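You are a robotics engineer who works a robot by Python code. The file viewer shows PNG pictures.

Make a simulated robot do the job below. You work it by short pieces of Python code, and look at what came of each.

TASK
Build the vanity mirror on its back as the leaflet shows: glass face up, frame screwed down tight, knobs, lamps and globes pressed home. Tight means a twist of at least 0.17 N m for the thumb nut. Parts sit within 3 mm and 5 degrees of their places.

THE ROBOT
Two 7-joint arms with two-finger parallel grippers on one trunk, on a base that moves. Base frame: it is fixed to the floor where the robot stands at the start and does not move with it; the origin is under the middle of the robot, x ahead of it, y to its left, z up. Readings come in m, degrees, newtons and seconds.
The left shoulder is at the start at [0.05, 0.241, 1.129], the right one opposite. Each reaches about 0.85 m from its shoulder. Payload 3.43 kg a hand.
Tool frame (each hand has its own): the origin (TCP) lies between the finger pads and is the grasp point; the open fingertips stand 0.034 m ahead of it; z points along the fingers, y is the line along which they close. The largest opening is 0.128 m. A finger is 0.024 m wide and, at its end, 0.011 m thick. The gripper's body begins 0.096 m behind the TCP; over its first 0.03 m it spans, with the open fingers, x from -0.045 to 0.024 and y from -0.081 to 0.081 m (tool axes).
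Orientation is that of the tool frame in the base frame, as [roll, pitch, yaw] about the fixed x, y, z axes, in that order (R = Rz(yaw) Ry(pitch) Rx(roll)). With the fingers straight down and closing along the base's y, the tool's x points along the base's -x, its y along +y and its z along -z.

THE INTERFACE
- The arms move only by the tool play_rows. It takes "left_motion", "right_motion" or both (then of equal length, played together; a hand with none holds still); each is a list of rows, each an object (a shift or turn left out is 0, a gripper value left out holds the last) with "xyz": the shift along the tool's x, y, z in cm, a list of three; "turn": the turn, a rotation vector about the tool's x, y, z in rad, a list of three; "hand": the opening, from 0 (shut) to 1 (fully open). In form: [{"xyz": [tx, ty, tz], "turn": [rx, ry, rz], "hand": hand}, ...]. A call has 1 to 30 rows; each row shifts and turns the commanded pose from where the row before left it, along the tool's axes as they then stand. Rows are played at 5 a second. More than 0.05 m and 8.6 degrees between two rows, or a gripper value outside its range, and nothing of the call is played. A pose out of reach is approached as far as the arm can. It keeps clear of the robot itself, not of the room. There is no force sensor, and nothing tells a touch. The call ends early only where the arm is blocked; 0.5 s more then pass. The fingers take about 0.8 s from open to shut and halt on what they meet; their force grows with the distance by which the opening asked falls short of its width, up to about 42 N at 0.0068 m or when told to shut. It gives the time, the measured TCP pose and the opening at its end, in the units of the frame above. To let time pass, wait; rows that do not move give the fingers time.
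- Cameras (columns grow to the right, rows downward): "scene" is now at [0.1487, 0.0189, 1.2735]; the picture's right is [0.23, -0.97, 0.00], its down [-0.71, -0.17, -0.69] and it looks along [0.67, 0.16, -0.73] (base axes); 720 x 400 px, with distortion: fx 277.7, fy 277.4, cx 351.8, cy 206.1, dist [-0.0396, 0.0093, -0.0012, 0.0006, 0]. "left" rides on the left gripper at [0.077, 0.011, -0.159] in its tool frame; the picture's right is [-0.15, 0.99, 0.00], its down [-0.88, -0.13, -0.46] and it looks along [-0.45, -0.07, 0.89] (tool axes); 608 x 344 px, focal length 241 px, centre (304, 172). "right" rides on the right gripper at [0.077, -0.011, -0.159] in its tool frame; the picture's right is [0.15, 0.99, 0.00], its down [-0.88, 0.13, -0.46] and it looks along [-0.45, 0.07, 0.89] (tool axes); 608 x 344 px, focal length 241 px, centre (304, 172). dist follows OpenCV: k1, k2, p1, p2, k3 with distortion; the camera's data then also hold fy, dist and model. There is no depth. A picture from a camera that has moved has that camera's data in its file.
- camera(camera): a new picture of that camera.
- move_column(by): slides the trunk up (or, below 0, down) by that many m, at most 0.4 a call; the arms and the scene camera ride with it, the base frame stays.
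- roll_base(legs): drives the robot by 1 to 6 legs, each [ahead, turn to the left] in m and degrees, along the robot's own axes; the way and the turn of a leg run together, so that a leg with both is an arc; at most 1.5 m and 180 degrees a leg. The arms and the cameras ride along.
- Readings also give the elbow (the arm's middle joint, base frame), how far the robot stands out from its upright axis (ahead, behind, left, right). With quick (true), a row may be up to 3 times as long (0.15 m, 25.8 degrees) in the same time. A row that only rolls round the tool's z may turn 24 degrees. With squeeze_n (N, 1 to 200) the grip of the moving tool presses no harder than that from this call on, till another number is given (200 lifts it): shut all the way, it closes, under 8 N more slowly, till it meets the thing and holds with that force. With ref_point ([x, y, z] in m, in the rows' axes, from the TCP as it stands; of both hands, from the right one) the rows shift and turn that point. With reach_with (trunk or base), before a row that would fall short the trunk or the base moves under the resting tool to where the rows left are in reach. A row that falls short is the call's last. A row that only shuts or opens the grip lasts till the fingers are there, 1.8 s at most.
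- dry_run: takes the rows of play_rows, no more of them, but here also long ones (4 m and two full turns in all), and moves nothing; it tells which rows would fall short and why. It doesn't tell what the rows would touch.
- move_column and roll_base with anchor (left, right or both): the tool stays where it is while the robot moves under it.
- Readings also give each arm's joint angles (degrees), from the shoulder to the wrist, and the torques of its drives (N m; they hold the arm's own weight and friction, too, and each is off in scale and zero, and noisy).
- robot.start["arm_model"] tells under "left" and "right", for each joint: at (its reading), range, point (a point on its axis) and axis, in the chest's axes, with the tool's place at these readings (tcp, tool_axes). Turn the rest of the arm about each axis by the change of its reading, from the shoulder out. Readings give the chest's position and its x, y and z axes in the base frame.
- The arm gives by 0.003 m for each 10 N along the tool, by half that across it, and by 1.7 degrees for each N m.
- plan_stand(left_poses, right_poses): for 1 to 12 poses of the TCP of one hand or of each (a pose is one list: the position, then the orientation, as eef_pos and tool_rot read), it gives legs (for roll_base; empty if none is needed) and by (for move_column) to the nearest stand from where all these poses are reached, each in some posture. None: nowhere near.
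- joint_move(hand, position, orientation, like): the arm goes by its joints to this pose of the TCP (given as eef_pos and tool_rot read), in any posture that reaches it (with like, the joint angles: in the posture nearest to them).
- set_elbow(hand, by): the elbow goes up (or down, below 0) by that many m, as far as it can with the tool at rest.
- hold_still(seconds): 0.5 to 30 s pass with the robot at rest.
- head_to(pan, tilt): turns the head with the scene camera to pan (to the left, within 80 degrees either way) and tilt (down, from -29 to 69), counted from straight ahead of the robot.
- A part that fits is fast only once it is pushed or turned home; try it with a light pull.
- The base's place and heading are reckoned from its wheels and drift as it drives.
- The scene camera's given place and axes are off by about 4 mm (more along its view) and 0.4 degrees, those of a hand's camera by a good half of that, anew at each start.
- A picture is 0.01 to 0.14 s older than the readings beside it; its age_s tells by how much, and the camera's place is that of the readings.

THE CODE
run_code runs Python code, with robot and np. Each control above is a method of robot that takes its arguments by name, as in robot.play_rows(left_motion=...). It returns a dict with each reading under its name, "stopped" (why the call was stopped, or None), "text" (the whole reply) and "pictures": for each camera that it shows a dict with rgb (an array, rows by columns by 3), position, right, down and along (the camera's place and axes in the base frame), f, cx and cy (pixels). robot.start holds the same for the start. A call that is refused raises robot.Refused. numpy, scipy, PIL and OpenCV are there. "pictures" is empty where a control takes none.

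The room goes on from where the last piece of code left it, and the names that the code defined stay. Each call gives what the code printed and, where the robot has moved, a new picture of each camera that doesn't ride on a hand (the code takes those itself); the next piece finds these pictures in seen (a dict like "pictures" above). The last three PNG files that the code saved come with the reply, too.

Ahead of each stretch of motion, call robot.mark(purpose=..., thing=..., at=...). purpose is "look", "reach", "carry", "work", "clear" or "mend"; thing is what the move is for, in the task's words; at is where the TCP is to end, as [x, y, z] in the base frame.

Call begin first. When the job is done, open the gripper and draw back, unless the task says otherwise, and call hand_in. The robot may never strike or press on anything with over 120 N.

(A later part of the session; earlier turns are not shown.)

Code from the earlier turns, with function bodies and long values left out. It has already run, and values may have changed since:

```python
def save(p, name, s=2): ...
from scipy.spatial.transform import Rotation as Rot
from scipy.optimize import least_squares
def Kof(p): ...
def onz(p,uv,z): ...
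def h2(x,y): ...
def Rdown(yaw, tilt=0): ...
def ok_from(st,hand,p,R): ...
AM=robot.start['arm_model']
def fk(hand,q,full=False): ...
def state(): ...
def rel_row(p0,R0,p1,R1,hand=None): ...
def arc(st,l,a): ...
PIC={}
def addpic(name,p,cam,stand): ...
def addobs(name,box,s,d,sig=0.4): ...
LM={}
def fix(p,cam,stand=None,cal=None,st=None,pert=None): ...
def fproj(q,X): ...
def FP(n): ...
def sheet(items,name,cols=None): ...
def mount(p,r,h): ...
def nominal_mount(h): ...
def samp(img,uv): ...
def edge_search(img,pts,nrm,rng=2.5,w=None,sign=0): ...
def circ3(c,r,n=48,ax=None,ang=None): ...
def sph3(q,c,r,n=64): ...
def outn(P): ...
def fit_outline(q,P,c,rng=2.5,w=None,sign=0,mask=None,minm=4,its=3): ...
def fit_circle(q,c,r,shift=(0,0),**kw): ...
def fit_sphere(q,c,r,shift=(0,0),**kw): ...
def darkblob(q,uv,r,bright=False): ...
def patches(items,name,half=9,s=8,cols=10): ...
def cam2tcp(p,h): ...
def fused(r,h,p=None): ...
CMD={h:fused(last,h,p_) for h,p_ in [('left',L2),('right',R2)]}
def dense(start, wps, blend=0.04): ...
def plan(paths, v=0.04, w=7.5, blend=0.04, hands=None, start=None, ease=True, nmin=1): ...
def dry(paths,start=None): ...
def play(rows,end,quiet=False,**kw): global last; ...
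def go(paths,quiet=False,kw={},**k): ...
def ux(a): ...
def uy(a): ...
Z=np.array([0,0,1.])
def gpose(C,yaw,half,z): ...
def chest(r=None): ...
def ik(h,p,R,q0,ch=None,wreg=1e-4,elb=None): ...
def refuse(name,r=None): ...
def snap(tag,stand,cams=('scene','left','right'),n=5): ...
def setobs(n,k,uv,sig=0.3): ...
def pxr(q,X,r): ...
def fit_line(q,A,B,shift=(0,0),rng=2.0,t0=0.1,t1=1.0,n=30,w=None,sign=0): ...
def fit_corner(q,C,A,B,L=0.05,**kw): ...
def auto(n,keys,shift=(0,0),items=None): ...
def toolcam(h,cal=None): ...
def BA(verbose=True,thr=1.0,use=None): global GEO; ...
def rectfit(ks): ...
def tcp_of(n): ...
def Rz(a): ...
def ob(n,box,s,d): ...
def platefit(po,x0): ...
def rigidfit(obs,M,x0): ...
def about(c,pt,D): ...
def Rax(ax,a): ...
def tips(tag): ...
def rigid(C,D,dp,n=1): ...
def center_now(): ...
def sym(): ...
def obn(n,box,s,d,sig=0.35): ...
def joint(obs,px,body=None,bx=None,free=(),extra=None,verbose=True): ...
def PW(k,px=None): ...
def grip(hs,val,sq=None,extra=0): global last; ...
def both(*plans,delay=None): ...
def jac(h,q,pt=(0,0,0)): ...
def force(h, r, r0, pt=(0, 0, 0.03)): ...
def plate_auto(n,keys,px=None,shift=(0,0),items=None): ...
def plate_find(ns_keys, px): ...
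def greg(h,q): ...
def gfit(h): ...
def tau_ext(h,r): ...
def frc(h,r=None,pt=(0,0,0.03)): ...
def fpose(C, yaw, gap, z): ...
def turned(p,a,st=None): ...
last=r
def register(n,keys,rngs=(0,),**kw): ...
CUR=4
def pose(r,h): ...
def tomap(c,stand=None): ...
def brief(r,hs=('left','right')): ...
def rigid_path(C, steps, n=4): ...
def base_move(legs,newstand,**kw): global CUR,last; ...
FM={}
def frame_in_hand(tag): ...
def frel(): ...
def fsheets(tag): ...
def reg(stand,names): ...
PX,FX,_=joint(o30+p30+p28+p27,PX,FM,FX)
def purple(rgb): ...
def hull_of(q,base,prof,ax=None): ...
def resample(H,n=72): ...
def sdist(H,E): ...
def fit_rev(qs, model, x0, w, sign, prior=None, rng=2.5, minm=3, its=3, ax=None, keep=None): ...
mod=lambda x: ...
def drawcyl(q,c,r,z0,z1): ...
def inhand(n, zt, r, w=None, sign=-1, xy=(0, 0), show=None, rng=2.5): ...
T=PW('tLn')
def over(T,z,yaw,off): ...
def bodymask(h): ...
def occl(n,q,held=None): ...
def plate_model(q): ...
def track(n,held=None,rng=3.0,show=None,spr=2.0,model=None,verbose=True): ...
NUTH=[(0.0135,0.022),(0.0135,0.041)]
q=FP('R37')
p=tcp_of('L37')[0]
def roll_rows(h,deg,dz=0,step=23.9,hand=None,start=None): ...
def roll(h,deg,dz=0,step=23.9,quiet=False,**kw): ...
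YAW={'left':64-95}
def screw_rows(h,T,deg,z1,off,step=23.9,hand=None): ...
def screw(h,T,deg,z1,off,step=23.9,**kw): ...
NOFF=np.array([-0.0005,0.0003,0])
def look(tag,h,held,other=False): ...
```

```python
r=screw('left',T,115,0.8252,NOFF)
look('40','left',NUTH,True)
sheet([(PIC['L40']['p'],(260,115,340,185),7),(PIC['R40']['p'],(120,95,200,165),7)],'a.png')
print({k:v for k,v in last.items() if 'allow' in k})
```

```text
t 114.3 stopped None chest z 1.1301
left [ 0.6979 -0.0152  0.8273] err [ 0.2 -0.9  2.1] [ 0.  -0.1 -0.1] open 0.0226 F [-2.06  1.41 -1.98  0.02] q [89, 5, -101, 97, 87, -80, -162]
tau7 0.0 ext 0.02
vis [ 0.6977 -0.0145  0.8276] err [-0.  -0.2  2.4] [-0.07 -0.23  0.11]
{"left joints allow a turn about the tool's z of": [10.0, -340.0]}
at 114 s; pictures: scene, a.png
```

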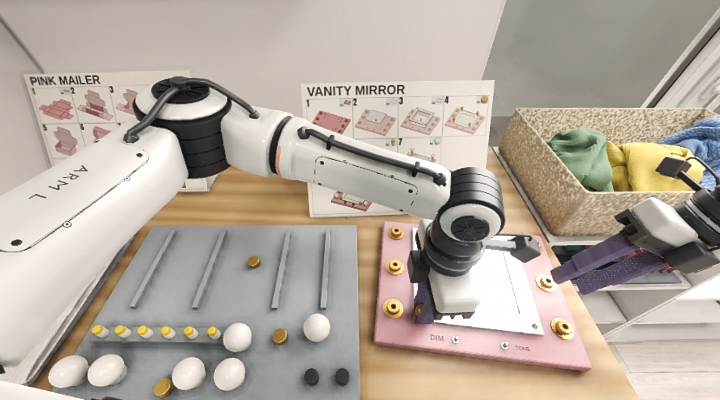

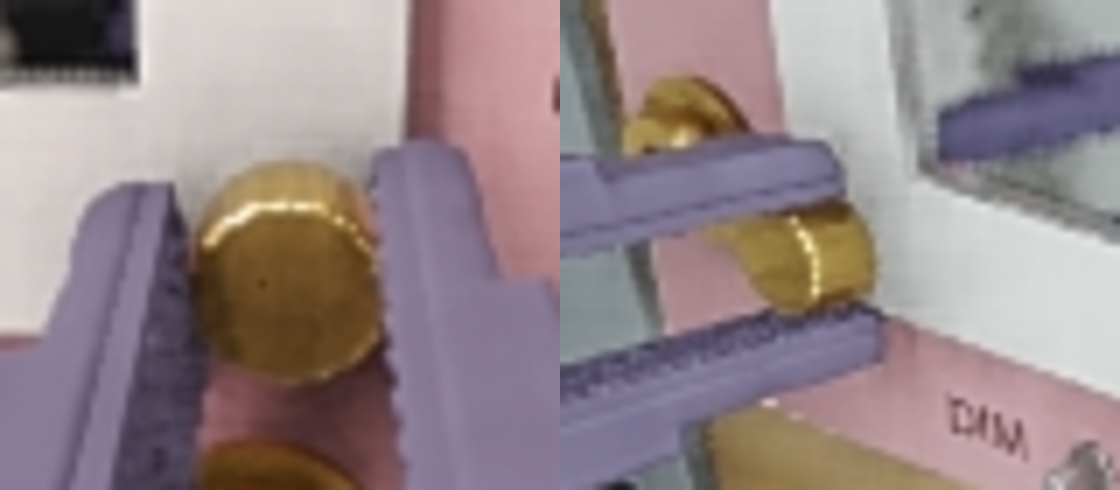

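```python
go({'left':[over(T,0.8292,YAW['left'],NOFF)]},v=0.004)
look('41','left',NUTH,True)
sheet([(PIC['L41']['p'],(260,115,340,185),7),(PIC['R41']['p'],(120,95,200,165),7)],'a.png')
```

```text
t 114.9 stopped None chest z 1.1298
left [ 0.6979 -0.0149  0.8273] err [ 0.2 -0.6 -1.9] [-0.1 -0.1 -0.2] open 0.0224 F [-0.87  1.99  8.19  0.04] q [89, 5, -100, 97, 87, -80, -162]
vis [ 0.6976 -0.0142  0.8275] err [-0.1  0.2 -1.7] [-0.11 -0.22 -0.05]
at 115 s; pictures: scene, a.png
```

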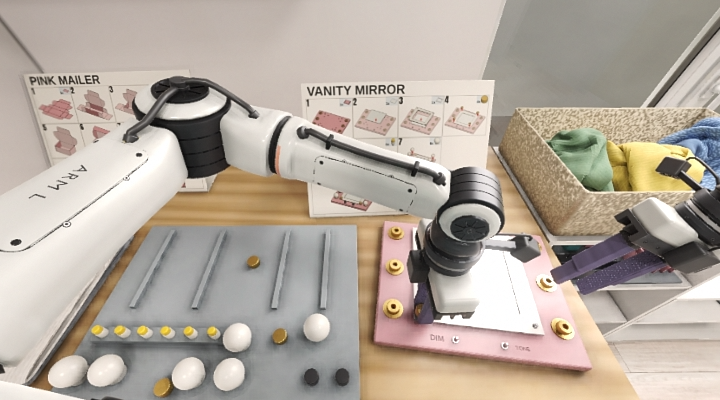

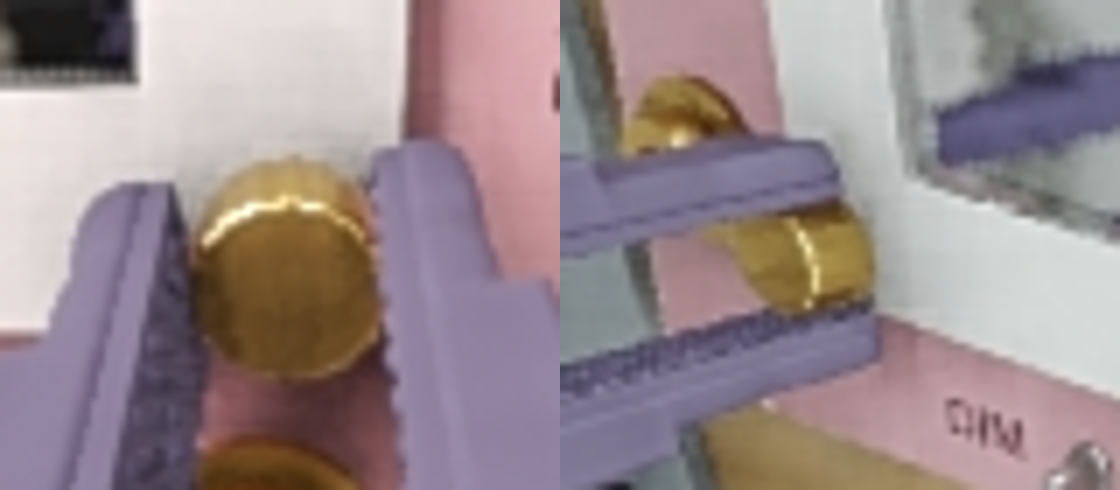

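```python
def rewind(h,T,deg,z,off,opn=0.034,sq=20):
    p0,R0=CMD[h];p1=over(T,z,YAW[h],off)[0]
    rows=[rel_row(p0,R0,p1,R0)] if np.linalg.norm(p1-p0)>6e-4 else []
    if rows: CMD[h]=(p1,R0)
    rows+=[{'hand':opn/0.128}]
    rr,end=screw_rows(h,T,-deg,z,off);rows+=rr+[{'xyz':[0,0,0]},{'hand':0.0}]
    r=play({h:rows},{h:end},False,squeeze_n=sq);YAW[h]+=deg;return r
r=rewind('left',T,328,0.8266,NOFF)
look('42','left',NUTH,True)
tot=0
while tot<320:
    r=screw('left',T,65.6,CMD['left'][0][2]-0.0002,NOFF);tot+=65.6
    if abs(tau_ext('left',r)[6])>0.14: break
print(tot)
look('43','left',NUTH,True)
sheet([(PIC['L42']['p'],(260,115,340,185),7),(PIC['R42']['p'],(120,95,200,165),7),(PIC['L43']['p'],(260,115,340,185),7),(PIC['R43']['p'],(120,95,200,165),7)],'a.png',2)
```

```text
t 120.5 stopped None chest z 1.1274
left [ 0.6982 -0.0149  0.8272] err [ 0.8 -0.5  0.6] [ 0. -0. -0.] open 0.0224 F [-2.48 -0.17 -0.22 -0.09] q [82, 6, -93, 97, 81, -87, 165]
vis [ 0.6977 -0.014   0.8268] err [0.3 0.5 0.2] [ 0.08 -0.08 -0.02]
t 121.6 stopped None chest z 1.13
left [ 0.698  -0.0146  0.8271] err [ 1.1 -0.5  0.7] [-0.  -0.3 -0.1] open 0.0224 F [-2.75  0.56  1.13  0.01] q [84, 6, -96, 97, 83, -85, 100]
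tau7 0.0 ext 0.02
t 122.5 stopped None chest z 1.1251
left [ 0.6981 -0.0135  0.8267] err [1.2 0.  0.5] [-0.3 -0.1 -0.3] open 0.0224 F [-2.73 -0.09 -0.07 -0.05] q [86, 6, -97, 97, 85, -83, 34]
tau7 -0.06 ext -0.04
t 123.6 stopped None chest z 1.1283
left [ 0.6984 -0.0136  0.8265] err [ 0.9 -0.3  0.5] [-0.1 -0.1 -0.4] open 0.0224 F [-3.19  2.23  1.23 -0.06] q [87, 6, -99, 97, 86, -81, -32]
tau7 -0.08 ext -0.06
t 124.6 stopped None chest z 1.1287
left [ 0.6985 -0.0139  0.8263] err [ 0.5 -0.2  0.5] [-0.2  0.1 -0.2] open 0.0224 F [-0.31  0.04 -0.35 -0.07] q [88, 6, -100, 97, 86, -80, -97]
tau7 -0.09 ext -0.07
t 125.6 stopped None chest z 1.1266
left [ 0.6981 -0.0143  0.8253] err [ 0.4  0.  -0.3] [-0.   0.2 -0.2] open 0.0224 F [-0.01  0.1  -0.24 -0.04] q [89, 5, -101, 97, 88, -79, -163]
tau7 -0.06 ext -0.04
328.0
vis [ 0.6977 -0.0137  0.8264] err [-0.   0.6  0.8] [-0.1   0.1  -0.12]
at 126 s; pictures: scene, a.png
```

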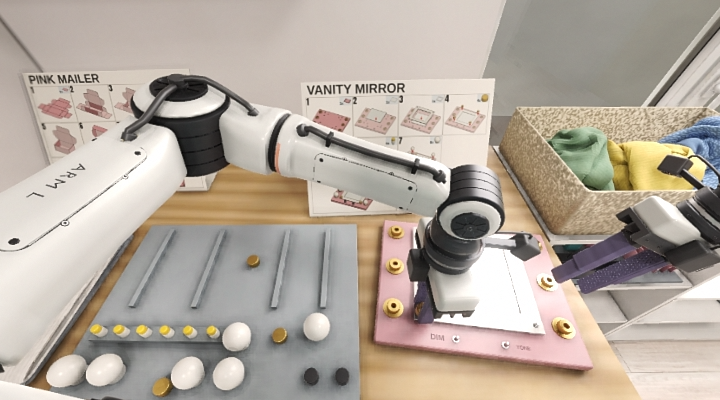

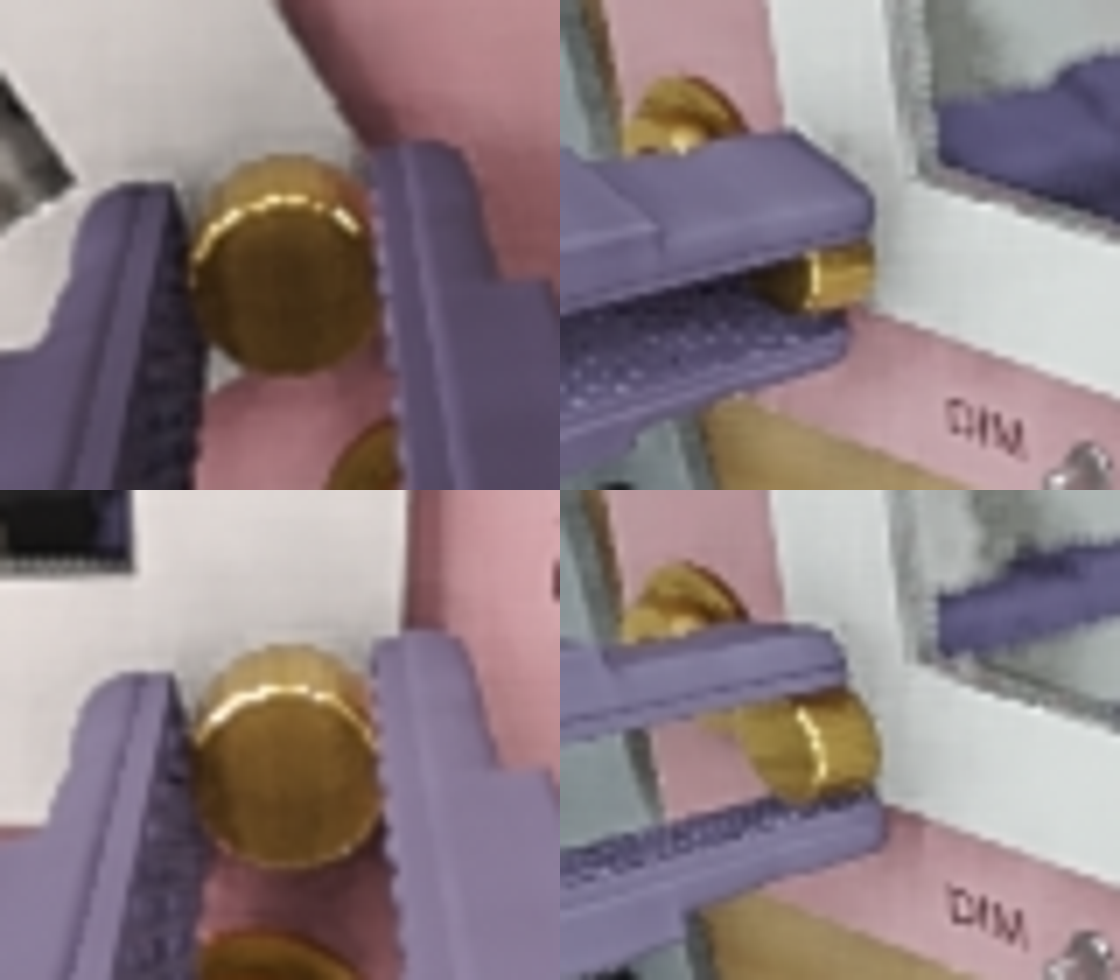

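```python
it=[]
for n in ['R37','R40','R43']:
    track(n);q=FP(n);print(tcp_of(n)[0])
    it.append((q,n,fproj(q,T)[0],[(fproj(q,circ3(np.r_[T[:2],z],0.012)),c) for z,c in ((0.7879,'red'),(0.7909,'cyan'),(0.8029,'lime'))]))
patches(it,'a.png',half=16,s=14)
for n in ['R32','R31']:
    pass
```

```text
R37 pert mm [-0.8  0.3 -0.7] deg [-0.01  0.23 -0.03] n [121, 115, 28, 39] med 0.18 bias [-0.13 -0.03 -0.56  0.25  0.  ]
[ 0.741  -0.2702  0.8702]
R40 pert mm [-0.9  0.4 -0.8] deg [-0.02  0.24  0.02] n [124, 116, 28, 38] med 0.16 bias [-0.1  -0.04 -0.61  0.29  0.  ]
[ 0.7412 -0.2702  0.8705]
R43 pert mm [-0.7 -0.1  0.1] deg [ 0.03  0.21 -0.  ] n [123, 113, 28, 38] med 0.15 bias [-0.12 -0.03 -0.52  0.27  0.  ]
[ 0.7409 -0.2701  0.8704]
at 126 s; pictures: a.png
```

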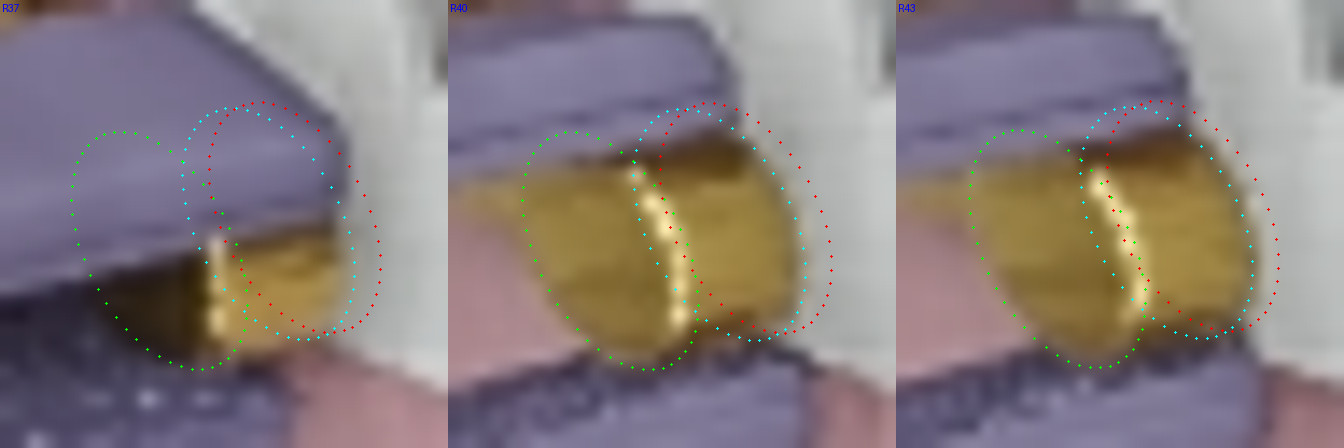

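```python
NOFF=np.array([0.0,0.0003,0]);Tc=T+[0.0004,0.0002,0]
r=rewind('left',Tc,328,0.8258,NOFF,sq=15)
r=screw('left',Tc,328,0.8247,NOFF)
look('44','left',NUTH,True)
def gapview(ns,T,name='a.png'):
    it=[]
    for n in ns:
        track(n,verbose=False);q=FP(n)
        it.append((q,n,fproj(q,T)[0],[(fproj(q,circ3(np.r_[T[:2],z],0.012)),c) for z,c in ((0.7879,'red'),(0.7909,'cyan'),(0.8029,'lime'))]))
    patches(it,name,half=16,s=14)
gapview(['R43','R44'],T)
```

```text
t 130.7 stopped None chest z 1.1303
left [ 0.6983 -0.0138  0.8257] err [ 0.2 -0.  -0.1] [0.3 0.1 0.1] open 0.0229 F [-0.43 -0.26  0.15 -0.04] q [81, 6, -93, 96, 81, -87, 165]
t 134.0 stopped None chest z 1.1292
left [ 0.6979 -0.0135  0.8265] err [-0.2  0.1  1.8] [-0.1 -0.1 -0.2] open 0.0224 F [-0.73  0.09 -3.18 -0.08] q [89, 5, -101, 97, 87, -79, -163]
tau7 -0.1 ext -0.08
vis [ 0.6976 -0.0132  0.8256] err [-0.5  0.4  0.9] [-0.18 -0.09 -0.15]
at 134 s; pictures: scene, a.png
```

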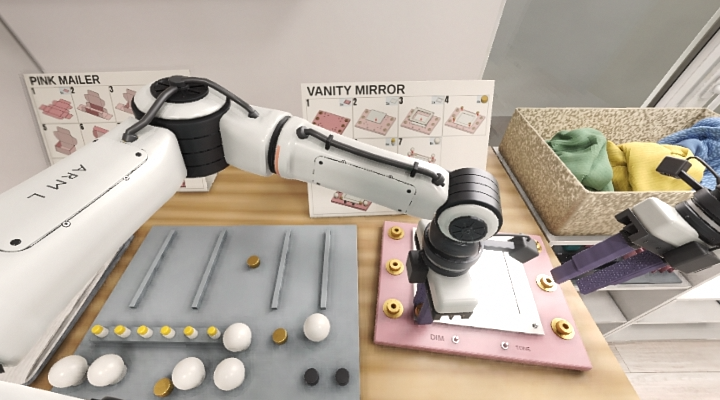

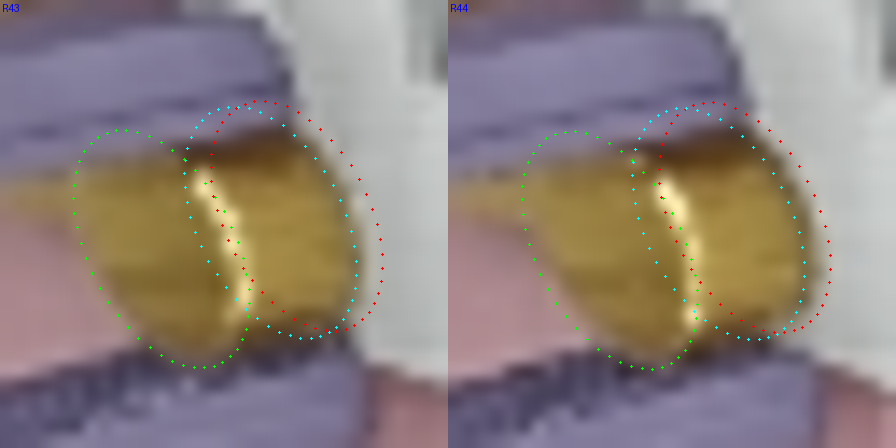

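```python
r=rewind('left',Tc,328,0.8252,NOFF,sq=15)
r=screw('left',Tc,328,0.8244,NOFF)
look('45','left',NUTH,True)
gapview(['R44','R45'],T)
```

```text
t 139.3 stopped None chest z 1.1265
left [ 0.6988 -0.0145  0.8246] err [ 0.7 -0.7 -0.6] [ 0.3  0.2 -0. ] open 0.0229 F [ 0.07 -0.18  0.64  0.01] q [82, 6, -93, 96, 82, -87, 164]
t 142.6 stopped None chest z 1.1291
left [ 0.6983 -0.0142  0.8232] err [ 0.2 -0.6 -1.2] [-0.1  0.1 -0. ] open 0.0223 F [-0.55 -0.   -0.16  0.01] q [89, 5, -101, 97, 87, -79, -163]
tau7 -0.01 ext 0.01
vis [ 0.6974 -0.0136  0.8231] err [-0.6  0.1 -1.3] [1.13 0.07 0.03]
at 143 s; pictures: scene, a.png
```

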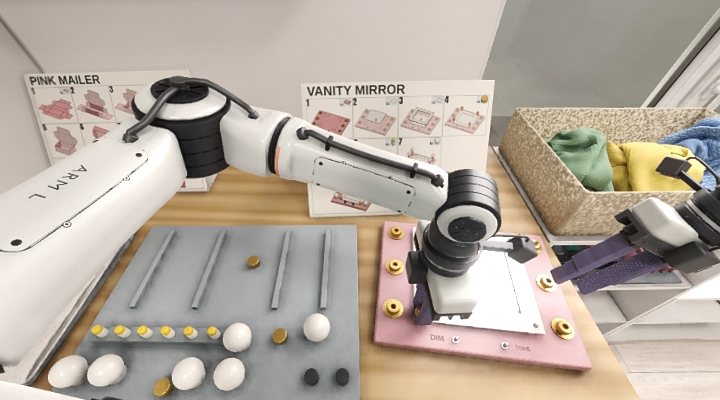

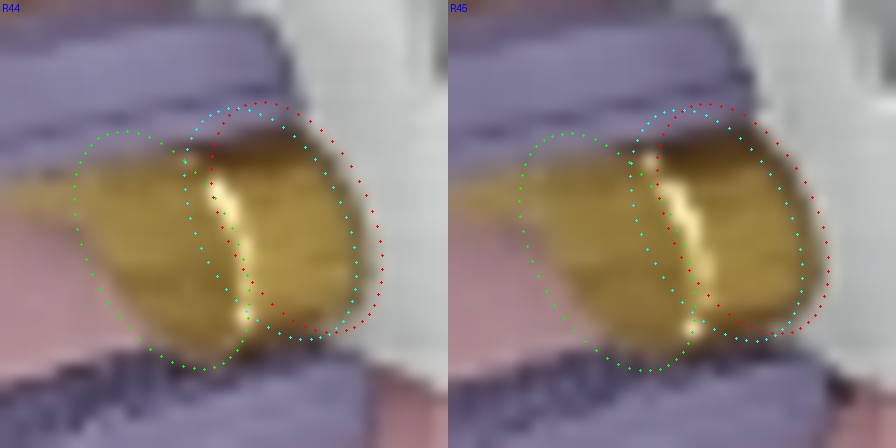

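```python
snap('45',5,cams=('scene',))
sheet([(PIC['R44']['p'],(100,0,400,230),2),(PIC['R45']['p'],(100,0,400,230),2)],'a.png')
sheet([(PIC['S33']['p'],(440,215,600,375),4),(PIC['S45']['p'],(440,215,600,375),4)],'b.png')
sheet([(PIC['L44']['p'],(0,0,608,260),2),(PIC['L45']['p'],(0,0,608,260),2)],'c.png',1)
```

```text
at 143 s; pictures: a.png, b.png, c.png
```

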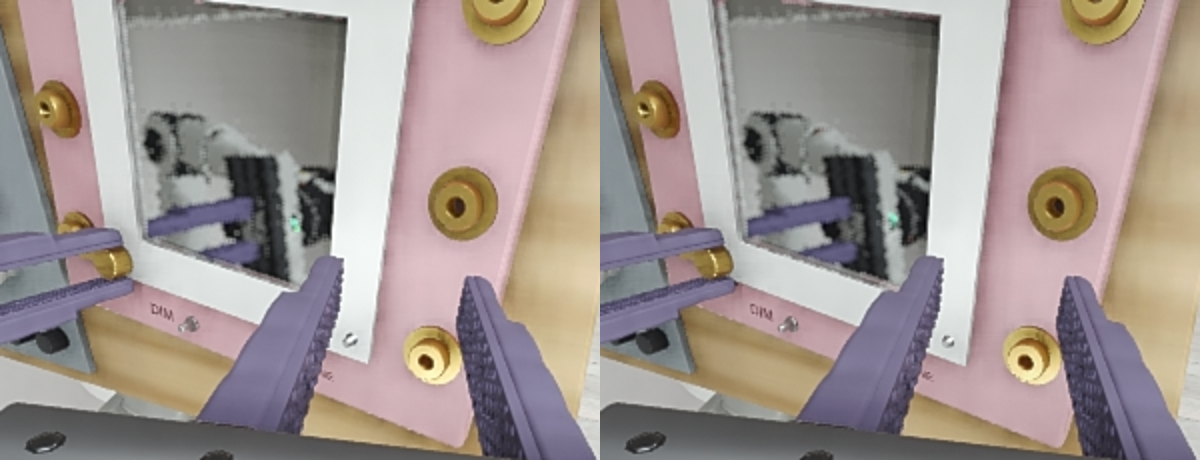

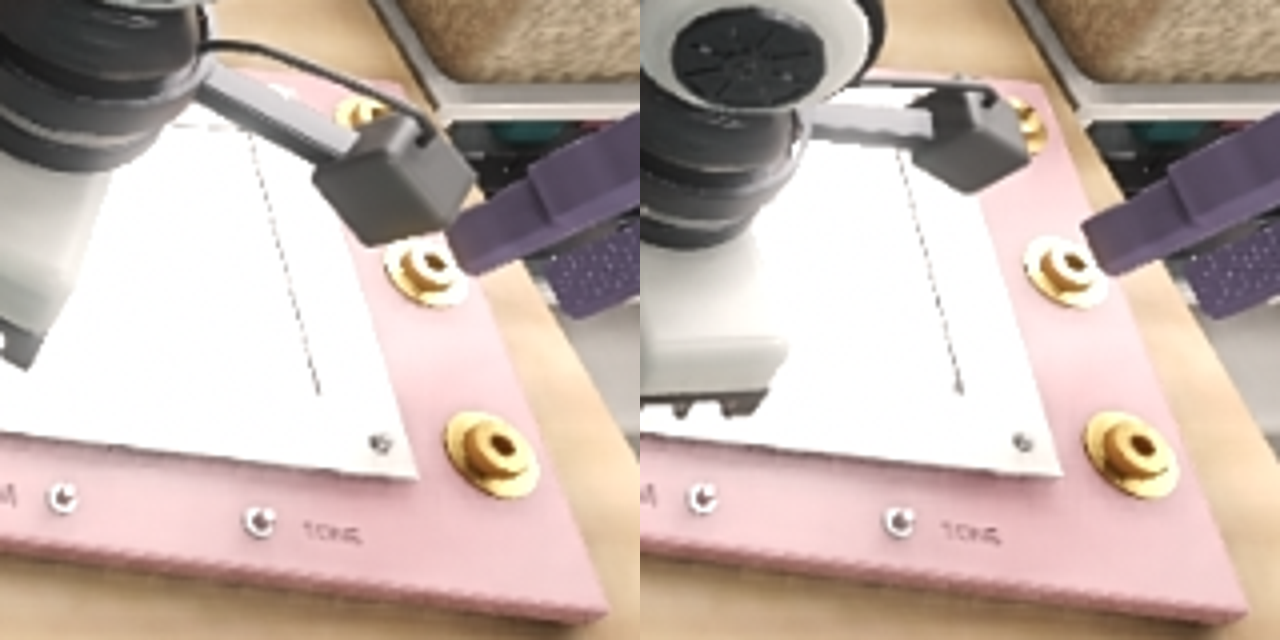

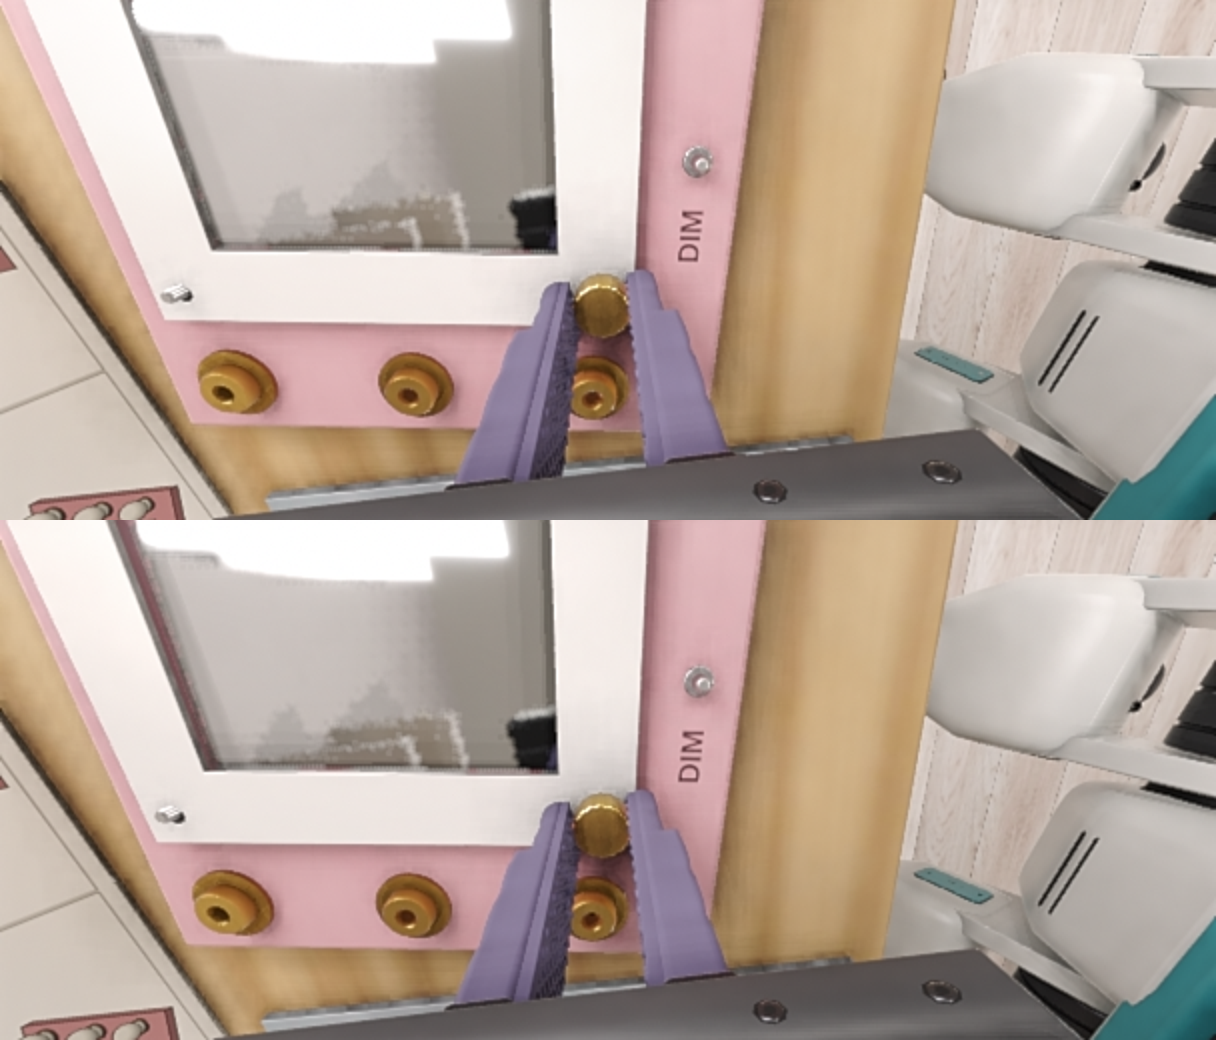

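```python
def plate_only(q): return [g for g in plate_model(q) if g[0]!='fr']
def frame_fit(ns,held=None,x0=None,show=None):
    for n in ns: track(n,held if PIC[n]['cam']!='scene' and n[0]==held_c else None,model=plate_only,verbose=False)
    x=np.array(FX if x0 is None else x0,float);Q={n:FP(n) for n in ns};MK={n:occl(n,Q[n],held if n[0]==held_c else None) for n in ns}
    L=[]
    for A,B in (('Ln','Lf'),('Lf','Rf'),('Rf','Rn'),('Rn','Ln')):
        a_,b_=FM['f'+A],FM['f'+B];t=(b_-a_)/np.linalg.norm(b_-a_);o=np.cross(Z,t);o*=np.sign(o@a_);L.append((a_+np.linspace(.03,.97,40)[:,None]*(b_-a_),t,o))
    W=lambda x,X:Rot.from_euler('xyz',x[3:6],degrees=True).apply(X)+x[:3]
    for it in range(4):
        D=[]
        for n in ns:
            q=Q[n]
            for X,t,o in L:
                Xw=W(x,X)
                if (q['position']-Xw[0])@Rz(x[5]).apply(o)>0: continue
                uv=fproj(q,Xw);tt=fproj(q,W(x,X+t*1e-4))-uv;N=np.c_[tt[:,1],-tt[:,0]];N/=np.linalg.norm(N,axis=1)[:,None];N*=np.sign(((fproj(q,W(x,X+o*1e-4))-uv)*N).sum(1))[:,None]
                u=np.round(uv).astype(int);mk=MK[n];ok=(u[:,0]>6)&(u[:,1]>6)&(u[:,0]<mk.shape[1]-7)&(u[:,1]<mk.shape[0]-7)&((Xw-q['position'])@q['along']>0.05);ok[ok]=~mk[u[ok,1],u[ok,0]]
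                if not ok.any(): continue
                d,m=edge_search(q['rgb'],uv[ok],N[ok],4 if it<2 else 1.5,[-.5,1,0],-1);g=m>3
                D.append((n,X[ok][g],(uv[ok]+N[ok]*d[:,None])[g],N[ok][g]))
        f=lambda v:np.concatenate([((E-fproj(Q[n],W(v,X)))*N).sum(1)/0.5 for n,X,E,N in D if len(X)]+[(v-FX)/[4e-4,4e-4,4e-3,2,2,0.2]])
        s=least_squares(f,x,x_scale=[1e-3]*3+[.3]*3,loss='cauchy',f_scale=1.0 if it>1 else 3);x=s.x
    print(ns,'frame',x.round(4),'corner z',{k:round((W(x,FM['h'+k])[2]-0.7879)*1e3,1) for k in ['Ln','Lf','Rn','Rf']},'n',len(s.fun),'med',np.median(np.abs(s.fun)).round(2)*.5);return x
held_c='L'
frame_fit(['L44','R44'],NUTH);frame_fit(['L45','R45'],NUTH);print(tcp_of('L45')[0],tcp_of('L44')[0])
```

```text
['L44', 'R44'] frame [ 0.7816 -0.1145  0.7882 -0.0998 -0.0786 -3.6282] corner z {'Ln': np.float64(0.1), 'Lf': np.float64(0.3), 'Rn': np.float64(0.4), 'Rf': np.float64(0.6)} n 124 med 0.1
['L45', 'R45'] frame [ 0.7813 -0.1143  0.7907 -1.2234 -0.9554 -3.5661] corner z {'Ln': np.float64(-0.8), 'Lf': np.float64(2.3), 'Rn': np.float64(3.3), 'Rf': np.float64(6.4)} n 123 med 0.095
[ 0.6975 -0.0129  0.8235] [ 0.6976 -0.0133  0.8256]
at 143 s; pictures: none, as the robot has not moved
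```

```python
p0,R0=CMD['left'];p1=p0+[0,0,0.0025]
r=play({'left':[{'hand':0.030/0.128},rel_row(p0,R0,p1,R0,0.034/0.128)]},{'left':(p1,R0)})
snap('46',5);frame_fit(['L46','R46'],NUTH);print(tcp_of('L46')[0])
gapview(['R45','R46'],T)
```

```text
t 143.7 stopped None chest z 1.1292
left [ 0.6981 -0.0141  0.825 ] err [ 0.  -0.5 -1.9] [-0.1  0.1 -0.1] open 0.0345 F [-0.17  0.18  0.73  0.  ] q [89, 5, -101, 97, 88, -79, -163]
['L46', 'R46'] frame [ 0.7813 -0.1144  0.7907 -1.2849 -0.8061 -3.5611] corner z {'Ln': np.float64(-0.6), 'Lf': np.float64(1.9), 'Rn': np.float64(3.7), 'Rf': np.float64(6.2)} n 130 med 0.1
[ 0.6974 -0.0129  0.8255]
at 144 s; pictures: scene, a.png
```

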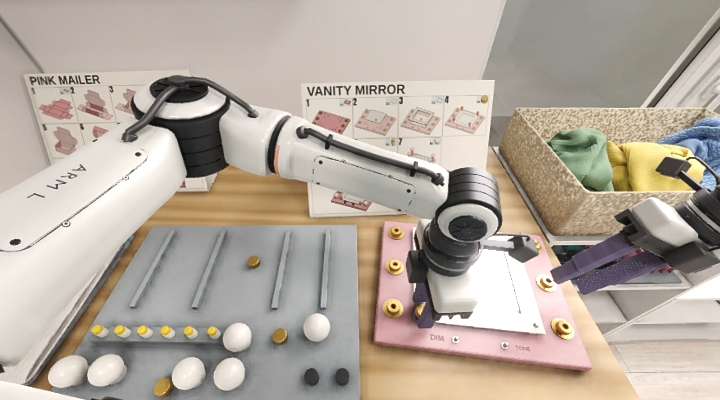

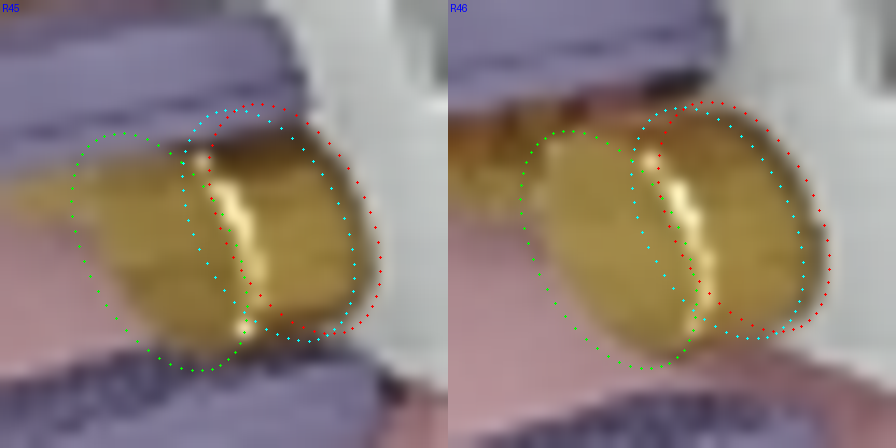

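```python
robot.mark(purpose='mend',thing='thumb nut',at=[float(T[0]),float(T[1]),0.8265])
grip(['left'],0.0,sq=15)
r=screw('left',Tc,-118,CMD['left'][0][2]+0.0003,NOFF)
snap('47',5,cams=('left','right'));frame_fit(['L47','R47'],NUTH);print(tcp_of('L47')[0])
```

```text
t 146.9 stopped None chest z 1.1261
left [ 0.6967 -0.0144  0.8267] err [-0.9 -1.  -0.5] [-0.1 -0.2  0.2] open 0.0226 F [-0.11  2.83  0.2   0.08] q [87, 6, -99, 97, 86, -81, -44]
tau7 0.06 ext 0.08
['L47', 'R47'] frame [ 0.7814 -0.115   0.7884 -0.1202 -0.0493 -3.9054] corner z {'Ln': np.float64(0.3), 'Lf': np.float64(0.4), 'Rn': np.float64(0.7), 'Rf': np.float64(0.8)} n 86 med 0.085
[ 0.6966 -0.0142  0.8256]
at 147 s; pictures: scene
```

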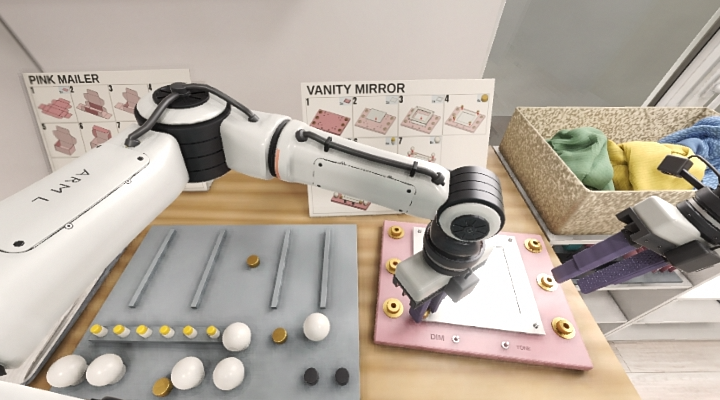

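```python
def card(n,TL,TR,BR,BL):
    q=FP(n);a=onz(q,h2(*BL),0.765);b=onz(q,h2(*BR),0.765);e=(b-a)/np.linalg.norm(b-a);nn=np.cross(Z,e)
    f=lambda v:np.r_[fproj(q,a+v[0]*Z+v[1]*nn)[0]-h2(*TL),fproj(q,b+v[0]*Z+v[1]*nn)[0]-h2(*TR)]
    s=least_squares(f,[0.25,0.05]);print(a,b,s.x,s.fun.round(1));return a,b,s.x[0]*Z+s.x[1]*nn
CARD=card('S31',(601,165),(990,157),(964,421),(621,432))
def chest_at(x,y,hd,z): return (np.array([x,y,z]),Rz(hd).as_matrix())
picks={k:np.r_[LM[k][:2],z] for k,z in dict(n1=.806,n3=.806,n4=.806,k1=.808,k2=.808,l1=.82,l6=.82,b1=.815,b5=.815,b6=.815).items()}
places={k:np.r_[PW(k)[:2],z] for k,z in dict(tLn=.826,tLf=.826,tRn=.826,tRf=.826,kL=.82,kR=.82,sLn=.83,sLf=.83,sRn=.83,sRf=.83).items()}
allp={**picks,**places}
def evalstand(h,x,y,hd,z,verbose=False,up=0.07):
    ch=chest_at(x,y,hd,z);rg=np.array(AM[h]['range']);worst=99;out={}
    for k,p in allp.items():
        for dz in (0,up):
            q0=np.array([83,65,-88,94,-70,77,0.]) if h=='right' else np.array([84,40,-90,100,80,-85,0.])
            best=None
            for yaw in (hd+120,hd+180) if h=='right' else (hd-30,hd-90):
                q,e=ik(h,p+[0,0,dz],Rdown(yaw),q0,ch);mg=np.minimum(q-rg[:,0],rg[:,1]-q)[:6].min()
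                if best is None or (e,-mg)<best[:2]: best=(round(e,4),-mg,q,yaw)
            out[(k,dz)]=best
            if verbose and dz==0: print(k,best[0],round(-best[1]),best[2].round().astype(int).tolist(),'yaw',best[3])
    return max(v[0] for v in out.values()),min(-v[1] for v in out.values())
print(evalstand('right',0.29,0.125,42,1.176,True))
```

```text
[0.9292 0.2261 0.765 ] [ 0.9735 -0.1915  0.765 ] [0.2579 0.1528] [ 1.  -0.2  0.3  0.2]
n1 0.0 39 [77, 36, -96, 86, -100, 76, 112] yaw 162
n3 0.0 20 [62, 46, -88, 124, -116, 86, 138] yaw 162
n4 0.0 28 [69, 10, -92, 96, -111, 87, 147] yaw 162
k1 0.0077 0 [61, 60, -99, 144, -125, 83, 87] yaw 222
k2 0.0 4 [52, 51, -85, 140, -125, 92, 147] yaw 162
l1 0.0 30 [72, 27, -91, 104, -108, 85, 138] yaw 162
l6 0.0 9 [81, -14, -103, 40, -88, 76, 116] yaw 162
b1 0.0 11 [63, 60, -89, 133, -116, 83, 135] yaw 162
b5 0.0 18 [79, -5, -99, 69, -98, 79, 135] yaw 162
b6 0.0 4 [80, -19, -103, 44, -89, 76, 124] yaw 162
tLn 0.0 2 [75, 104, -108, 142, -115, 68, 102] yaw 162
tLf 0.0 40 [75, 92, -96, 104, -95, 69, 73] yaw 162
tRn 0.0 7 [74, 140, -113, 130, -103, 57, 51] yaw 162
tRf 0.0 35 [71, 112, -101, 95, -85, 61, 41] yaw 162
kL 0.0104 0 [84, 121, -122, 144, -118, 67, 88] yaw 162
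kR 0.0 2 [80, 140, -120, 142, -116, 62, 66] yaw 162
sLn 0.0 5 [72, 92, -101, 139, -112, 71, 111] yaw 162
sLf 0.0 40 [76, 85, -95, 104, -96, 72, 80] yaw 162
sRn 0.0 4 [70, 143, -112, 123, -95, 53, 39] yaw 162
sRf 0.0 31 [71, 116, -102, 90, -81, 61, 32] yaw 162
(np.float64(0.0295), np.float64(2.842170943040401e-14))
at 147 s; pictures: none, as the robot has not moved
```

```python
import time,itertools
t0=time.time()
crit=['n4','k1','l6','b6','b1','tLn','tRn','kL','kR','sLn','sRn','sRf']
def quick(h,x,y,hd,z,keys=crit,up=0.055,det=False):
    ch=chest_at(x,y,hd,z);rg=np.array(AM[h]['range']);res={}
    for k in keys:
        for dz in (0,up):
            p=allp[k]+[0,0,dz];loc=ch[1].T@(p-ch[0]);s=1 if h=='left' else -1
            q0=np.array([80,60,-95,110,-100,70,60.]) if h=='right' else np.array([84,40,-90,100,80,-85,0.])
            q,e=ik(h,p,Rdown(hd+150 if h=='right' else hd-60),q0,ch);mg=np.minimum(q-rg[:,0],rg[:,1]-q);mg[3]=min(mg[3],q[3]-25)
            res[(k,dz)]=mg[:6].min()-e*1000
    if det: return {k:round(min(res[(k,0)],res[(k,up)]),1) for k in keys}
    return min(res.values())
def base_for(h,S,hd):
    o=Rz(hd).apply([0.05,0.241 if h=='left' else -0.241,0]);return S[0]-o[0],S[1]-o[1]
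for S,hd in [((0.45,0.0),42),((0.45,0.0),35),((0.44,0.0),38),((0.45,-0.02),38),((0.43,0.01),35)]:
    x,y=base_for('right',S,hd);print('R',S,hd,round(x,3),round(y,3),quick('right',x,y,hd,1.21,det=True),round(time.time()-t0))
for S,hd in [((0.42,0.06),0),((0.42,0.06),-10),((0.41,0.05),-5)]:
    x,y=base_for('left',S,hd);print('L',S,hd,round(x,3),round(y,3),quick('left',x,y,hd,1.21,det=True),round(time.time()-t0))
```

```text
R (0.45, 0.0) 42 0.252 0.146 {'n4': np.float64(32.1), 'k1': np.float64(-9.0), 'l6': np.float64(14.1), 'b6': np.float64(10.8), 'b1': np.float64(12.2), 'tLn': np.float64(7.8), 'tRn': np.float64(9.9), 'kL': np.float64(2.5), 'kR': np.float64(8.5), 'sLn': np.float64(9.3), 'sRn': np.float64(6.4), 'sRf': np.float64(32.6)} 1
R (0.45, 0.0) 35 0.271 0.169 {'n4': np.float64(30.6), 'k1': np.float64(-9.0), 'l6': np.float64(7.4), 'b6': np.float64(4.2), 'b1': np.float64(12.2), 'tLn': np.float64(7.8), 'tRn': np.float64(15.9), 'kL': np.float64(2.5), 'kR': np.float64(8.6), 'sLn': np.float64(9.4), 'sRn': np.float64(12.7), 'sRf': np.float64(37.6)} 2
R (0.44, 0.0) 38 0.252 0.159 {'n4': np.float64(31.6), 'k1': np.float64(-4.3), 'l6': np.float64(10.2), 'b6': np.float64(7.4), 'b1': np.float64(13.8), 'tLn': np.float64(9.7), 'tRn': np.float64(14.9), 'kL': np.float64(4.3), 'kR': np.float64(10.1), 'sLn': np.float64(11.3), 'sRn': np.float64(11.6), 'sRf': np.float64(35.6)} 4
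R (0.45, -0.02) 38 0.262 0.139 {'n4': np.float64(31.7), 'k1': np.float64(-1.0), 'l6': np.float64(1.0), 'b6': np.float64(0.4), 'b1': np.float64(14.8), 'tLn': np.float64(7.7), 'tRn': np.float64(15.0), 'kL': np.float64(1.5), 'kR': np.float64(6.4), 'sLn': np.float64(10.1), 'sRn': np.float64(11.0), 'sRf': np.float64(37.0)} 5
R (0.43, 0.01) 35 0.251 0.179 {'n4': np.float64(31.2), 'k1': np.float64(-2.9), 'l6': np.float64(10.5), 'b6': np.float64(7.7), 'b1': np.float64(14.2), 'tLn': np.float64(11.8), 'tRn': np.float64(18.4), 'kL': np.float64(6.7), 'kR': np.float64(12.9), 'sLn': np.float64(13.1), 'sRn': np.float64(15.5), 'sRf': np.float64(38.2)} 6
L (0.42, 0.06) 0 0.37 -0.181 {'n4': np.float64(28.5), 'k1': np.float64(-10.8), 'l6': np.float64(38.2), 'b6': np.float64(27.7), 'b1': np.float64(11.1), 'tLn': np.float64(15.6), 'tRn': np.float64(26.2), 'kL': np.float64(12.4), 'kR': np.float64(21.0), 'sLn': np.float64(15.1), 'sRn': np.float64(23.5), 'sRf': np.float64(13.2)} 7
L (0.42, 0.06) -10 0.329 -0.169 {'n4': np.float64(19.3), 'k1': np.float64(-10.8), 'l6': np.float64(24.2), 'b6': np.float64(23.1), 'b1': np.float64(11.1), 'tLn': np.float64(15.6), 'tRn': np.float64(28.2), 'kL': np.float64(12.4), 'kR': np.float64(21.0), 'sLn': np.float64(15.1), 'sRn': np.float64(27.8), 'sRf': np.float64(22.8)} 8
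L (0.41, 0.05) -5 0.339 -0.186 {'n4': np.float64(25.8), 'k1': np.float64(-3.2), 'l6': np.float64(33.0), 'b6': np.float64(22.3), 'b1': np.float64(13.7), 'tLn': np.float64(17.1), 'tRn': np.float64(27.6), 'kL': np.float64(13.3), 'kR': np.float64(21.2), 'sLn': np.float64(17.0), 'sRn': np.float64(27.3), 'sRf': np.float64(18.9)} 10
at 147 s; pictures: none, as the robot has not moved
```

```python
def show(h,S,hd,z=1.21):
    x,y=base_for(h,S,hd);d=quick(h,x,y,hd,z,det=True);print(h[0],S,hd,z,(round(x,3),round(y,3)),{k:int(round(v)) for k,v in d.items()})
for S,hd in [((0.42,0.0),42),((0.41,0.0),42),((0.40,0.01),42),((0.41,0.01),46),((0.39,0.02),44),((0.38,0.03),46)]: show('right',S,hd)
for S,hd in [((0.39,0.05),-10),((0.38,0.05),-15),((0.38,0.04),-10),((0.39,0.03),-12),((0.37,0.04),-15)]: show('left',S,hd)
print(robot.start['stands out'], robot.start['text'][:1500])
```

```text
r (0.42, 0.0) 42 1.21 (np.float64(0.222), np.float64(0.146)) {'n4': 33, 'k1': 2, 'l6': 10, 'b6': 12, 'b1': 17, 'tLn': 14, 'tRn': 14, 'kL': 8, 'kR': 13, 'sLn': 15, 'sRn': 11, 'sRf': 33}
r (0.41, 0.0) 42 1.21 (np.float64(0.212), np.float64(0.146)) {'n4': 33, 'k1': 3, 'l6': 7, 'b6': 12, 'b1': 19, 'tLn': 16, 'tRn': 16, 'kL': 10, 'kR': 15, 'sLn': 17, 'sRn': 13, 'sRf': 33}
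r (0.4, 0.01) 42 1.21 (np.float64(0.202), np.float64(0.156)) {'n4': 34, 'k1': 4, 'l6': 11, 'b6': 15, 'b1': 19, 'tLn': 18, 'tRn': 17, 'kL': 12, 'kR': 18, 'sLn': 19, 'sRn': 14, 'sRf': 32}
r (0.41, 0.01) 46 1.21 (np.float64(0.202), np.float64(0.141)) {'n4': 34, 'k1': 2, 'l6': 14, 'b6': 19, 'b1': 18, 'tLn': 16, 'tRn': 12, 'kL': 10, 'kR': 13, 'sLn': 17, 'sRn': 9, 'sRf': 27}
r (0.39, 0.02) 44 1.21 (np.float64(0.187), np.float64(0.159)) {'n4': 34, 'k1': 4, 'l6': 14, 'b6': 20, 'b1': 20, 'tLn': 20, 'tRn': 16, 'kL': 15, 'kR': 16, 'sLn': 21, 'sRn': 13, 'sRf': 26}
r (0.38, 0.03) 46 1.21 (np.float64(0.172), np.float64(0.161)) {'n4': 35, 'k1': 5, 'l6': 18, 'b6': 25, 'b1': 21, 'tLn': 23, 'tRn': 15, 'kL': 17, 'kR': 15, 'sLn': 23, 'sRn': 13, 'sRf': 18}
l (0.39, 0.05) -10 1.21 (np.float64(0.299), np.float64(-0.179)) {'n4': 24, 'k1': 2, 'l6': 29, 'b6': 20, 'b1': 17, 'tLn': 21, 'tRn': 29, 'kL': 17, 'kR': 25, 'sLn': 21, 'sRn': 29, 'sRf': 17}
l (0.38, 0.05) -15 1.21 (np.float64(0.269), np.float64(-0.17)) {'n4': 21, 'k1': 4, 'l6': 19, 'b6': 20, 'b1': 19, 'tLn': 23, 'tRn': 30, 'kL': 19, 'kR': 26, 'sLn': 23, 'sRn': 30, 'sRf': 11}
l (0.38, 0.04) -10 1.21 (np.float64(0.289), np.float64(-0.189)) {'n4': 26, 'k1': 5, 'l6': 23, 'b6': 16, 'b1': 20, 'tLn': 23, 'tRn': 30, 'kL': 18, 'kR': 25, 'sLn': 23, 'sRn': 29, 'sRf': 15}
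l (0.39, 0.03) -12 1.21 (np.float64(0.291), np.float64(-0.195)) {'n4': 23, 'k1': 4, 'l6': 20, 'b6': 14, 'b1': 19, 'tLn': 20, 'tRn': 30, 'kL': 15, 'kR': 22, 'sLn': 21, 'sRn': 29, 'sRf': 23}
l (0.37, 0.04) -15 1.21 (np.float64(0.259), np.float64(-0.18)) {'n4': 23, 'k1': 6, 'l6': 20, 'b6': 16, 'b1': 22, 'tLn': 25, 'tRn': 31, 'kL': 20, 'kR': 27, 'sLn': 26, 'sRn': 30, 'sRf': 9}
[0.478, 0.28, 0.537, 0.41] time: 0.0
left_eef_pos: [0.3609, 0.252, 1.0307]
left_tool_rot: [180.0, 0.0, 180.0]
left_opening: 0.1279
left_joint angles: [-24.5, 131.9, 38.8, 119.8, 126.2, -77.6, 48.7]
left_joint torques: [7.51, 4.58, 4.86, -3.64, 0.01, 0.0, -0.06]
left_elbow: [0.1524, 0.464, 1.3178]
right_eef_pos: [0.4338, -0.0812, 1.0295]
right_tool_rot: [179.9, 0.0, 179.9]
right_opening: 0.1282
right_joint angles: [92.8, 22.6, -68.4, 96.2, -84.7, 112.1, -104.9]
right_joint torques: [13.77, -0.06, 5.51, -0.48, 0.1, -0.04, 0.11]
right_elbow: [0.342, -0.343, 1.149]
trunk travel left (down, up): [-0.3, 0.101]
robot x, y, heading: [0.0006, -0.0001, -0.4]
stands out: [0.478, 0.28, 0.537, 0.41]
chest position: [-0.0001, -0.0007, 1.1286]
chest axes: [[1.0, 0.0, 0.0], [0.0, 1.0, 0.0], [0.0, 0.0, 1.0]]
head pan, tilt: [13.5, 46.5]
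at 147 s; pictures: none, as the robot has not moved
```

```python
NS=(0.190,0.160,42.0)
def local2world(p,st): return Rz(st[2]).apply(p)+[st[0],st[1],0]
def world2local(p,st): return Rz(-st[2]).apply(np.array(p)-[st[0],st[1],0])
cur=last['robot x, y, heading']
pR=local2world(world2local(np.r_[LM['n3'][:2],0.872],NS),cur);yR=280-NS[2]+cur[2]
pL=local2world([0.32,0.30,0.93],cur)
print(pR,yR,pL,ik('right',np.r_[LM['n3'][:2],0.806],Rdown(280),np.array([80,60,-95,110,-100,70,20.]),chest_at(*NS,1.2))[0].round())
CMD['left']=tcp_of('L47')[0],CMD['left'][1]
p0,R0=CMD['left']
pathL=[(p0+[0,0,0.05],R0),(pL,Rdown(-130))];pathR=[(pR,Rdown(yR))]
print(dry({'left':pathL}),dry({'right':pathR}))
```

```text
[ 0.6776 -0.2189  0.872 ] 228.7 [0.7045 0.3378 0.93  ] [  75.   57. -103.  113. -108.   70.    3.]
every row is in reach every row is in reach
at 147 s; pictures: scene
```

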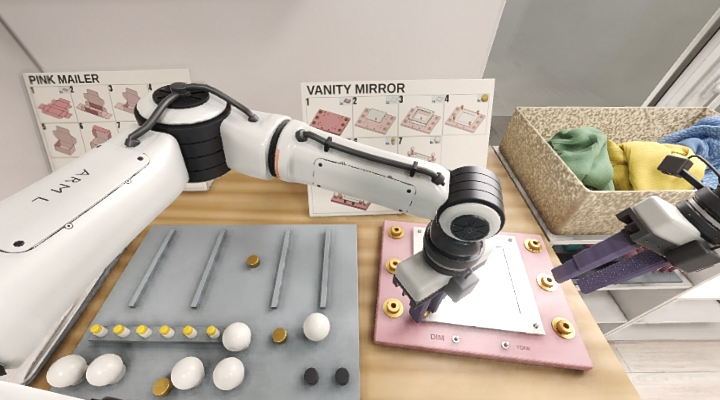

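```python
robot.mark(purpose='clear',thing='thumb nut',at=pL.tolist())
grip(['left'],0.036/0.128)
play(*both(plan({'left':pathL},v=[0.025,0.045],blend=0.03),plan({'right':pathR},hands={'right':(0.040/0.128,0,1)}),delay=[0,4]))
snap('48',5)
save(PIC['R48']['p'],'c.png',2)
held_c='L';frame_fit(['R48'])
```

```text
t 150.6 stopped None chest z 1.1278
left [0.7046 0.3371 0.9308] err [ 0.1 -0.8  0.8] [ 0.1 -0.1  0.1] open 0.0354 F [ 0.08 -0.09  0.4  -0.01] q [100, 78, -92, 133, 97, -94, -64]
right [ 0.6778 -0.2195  0.8718] err [ 0.2 -0.6 -0.2] [0.2 0.2 0.2] open 0.0402 F [-0.13 -0.11  0.4  -0.02] q [87, 61, -91, 120, -93, 88, 1]
['R48'] frame [ 0.7818 -0.1152  0.7896  0.3841  0.5703 -4.0265] corner z {'Ln': np.float64(3.3), 'Lf': np.float64(1.5), 'Rn': np.float64(2.0), 'Rf': np.float64(0.2)} n 70 med 0.085
at 151 s; pictures: scene, c.png
```

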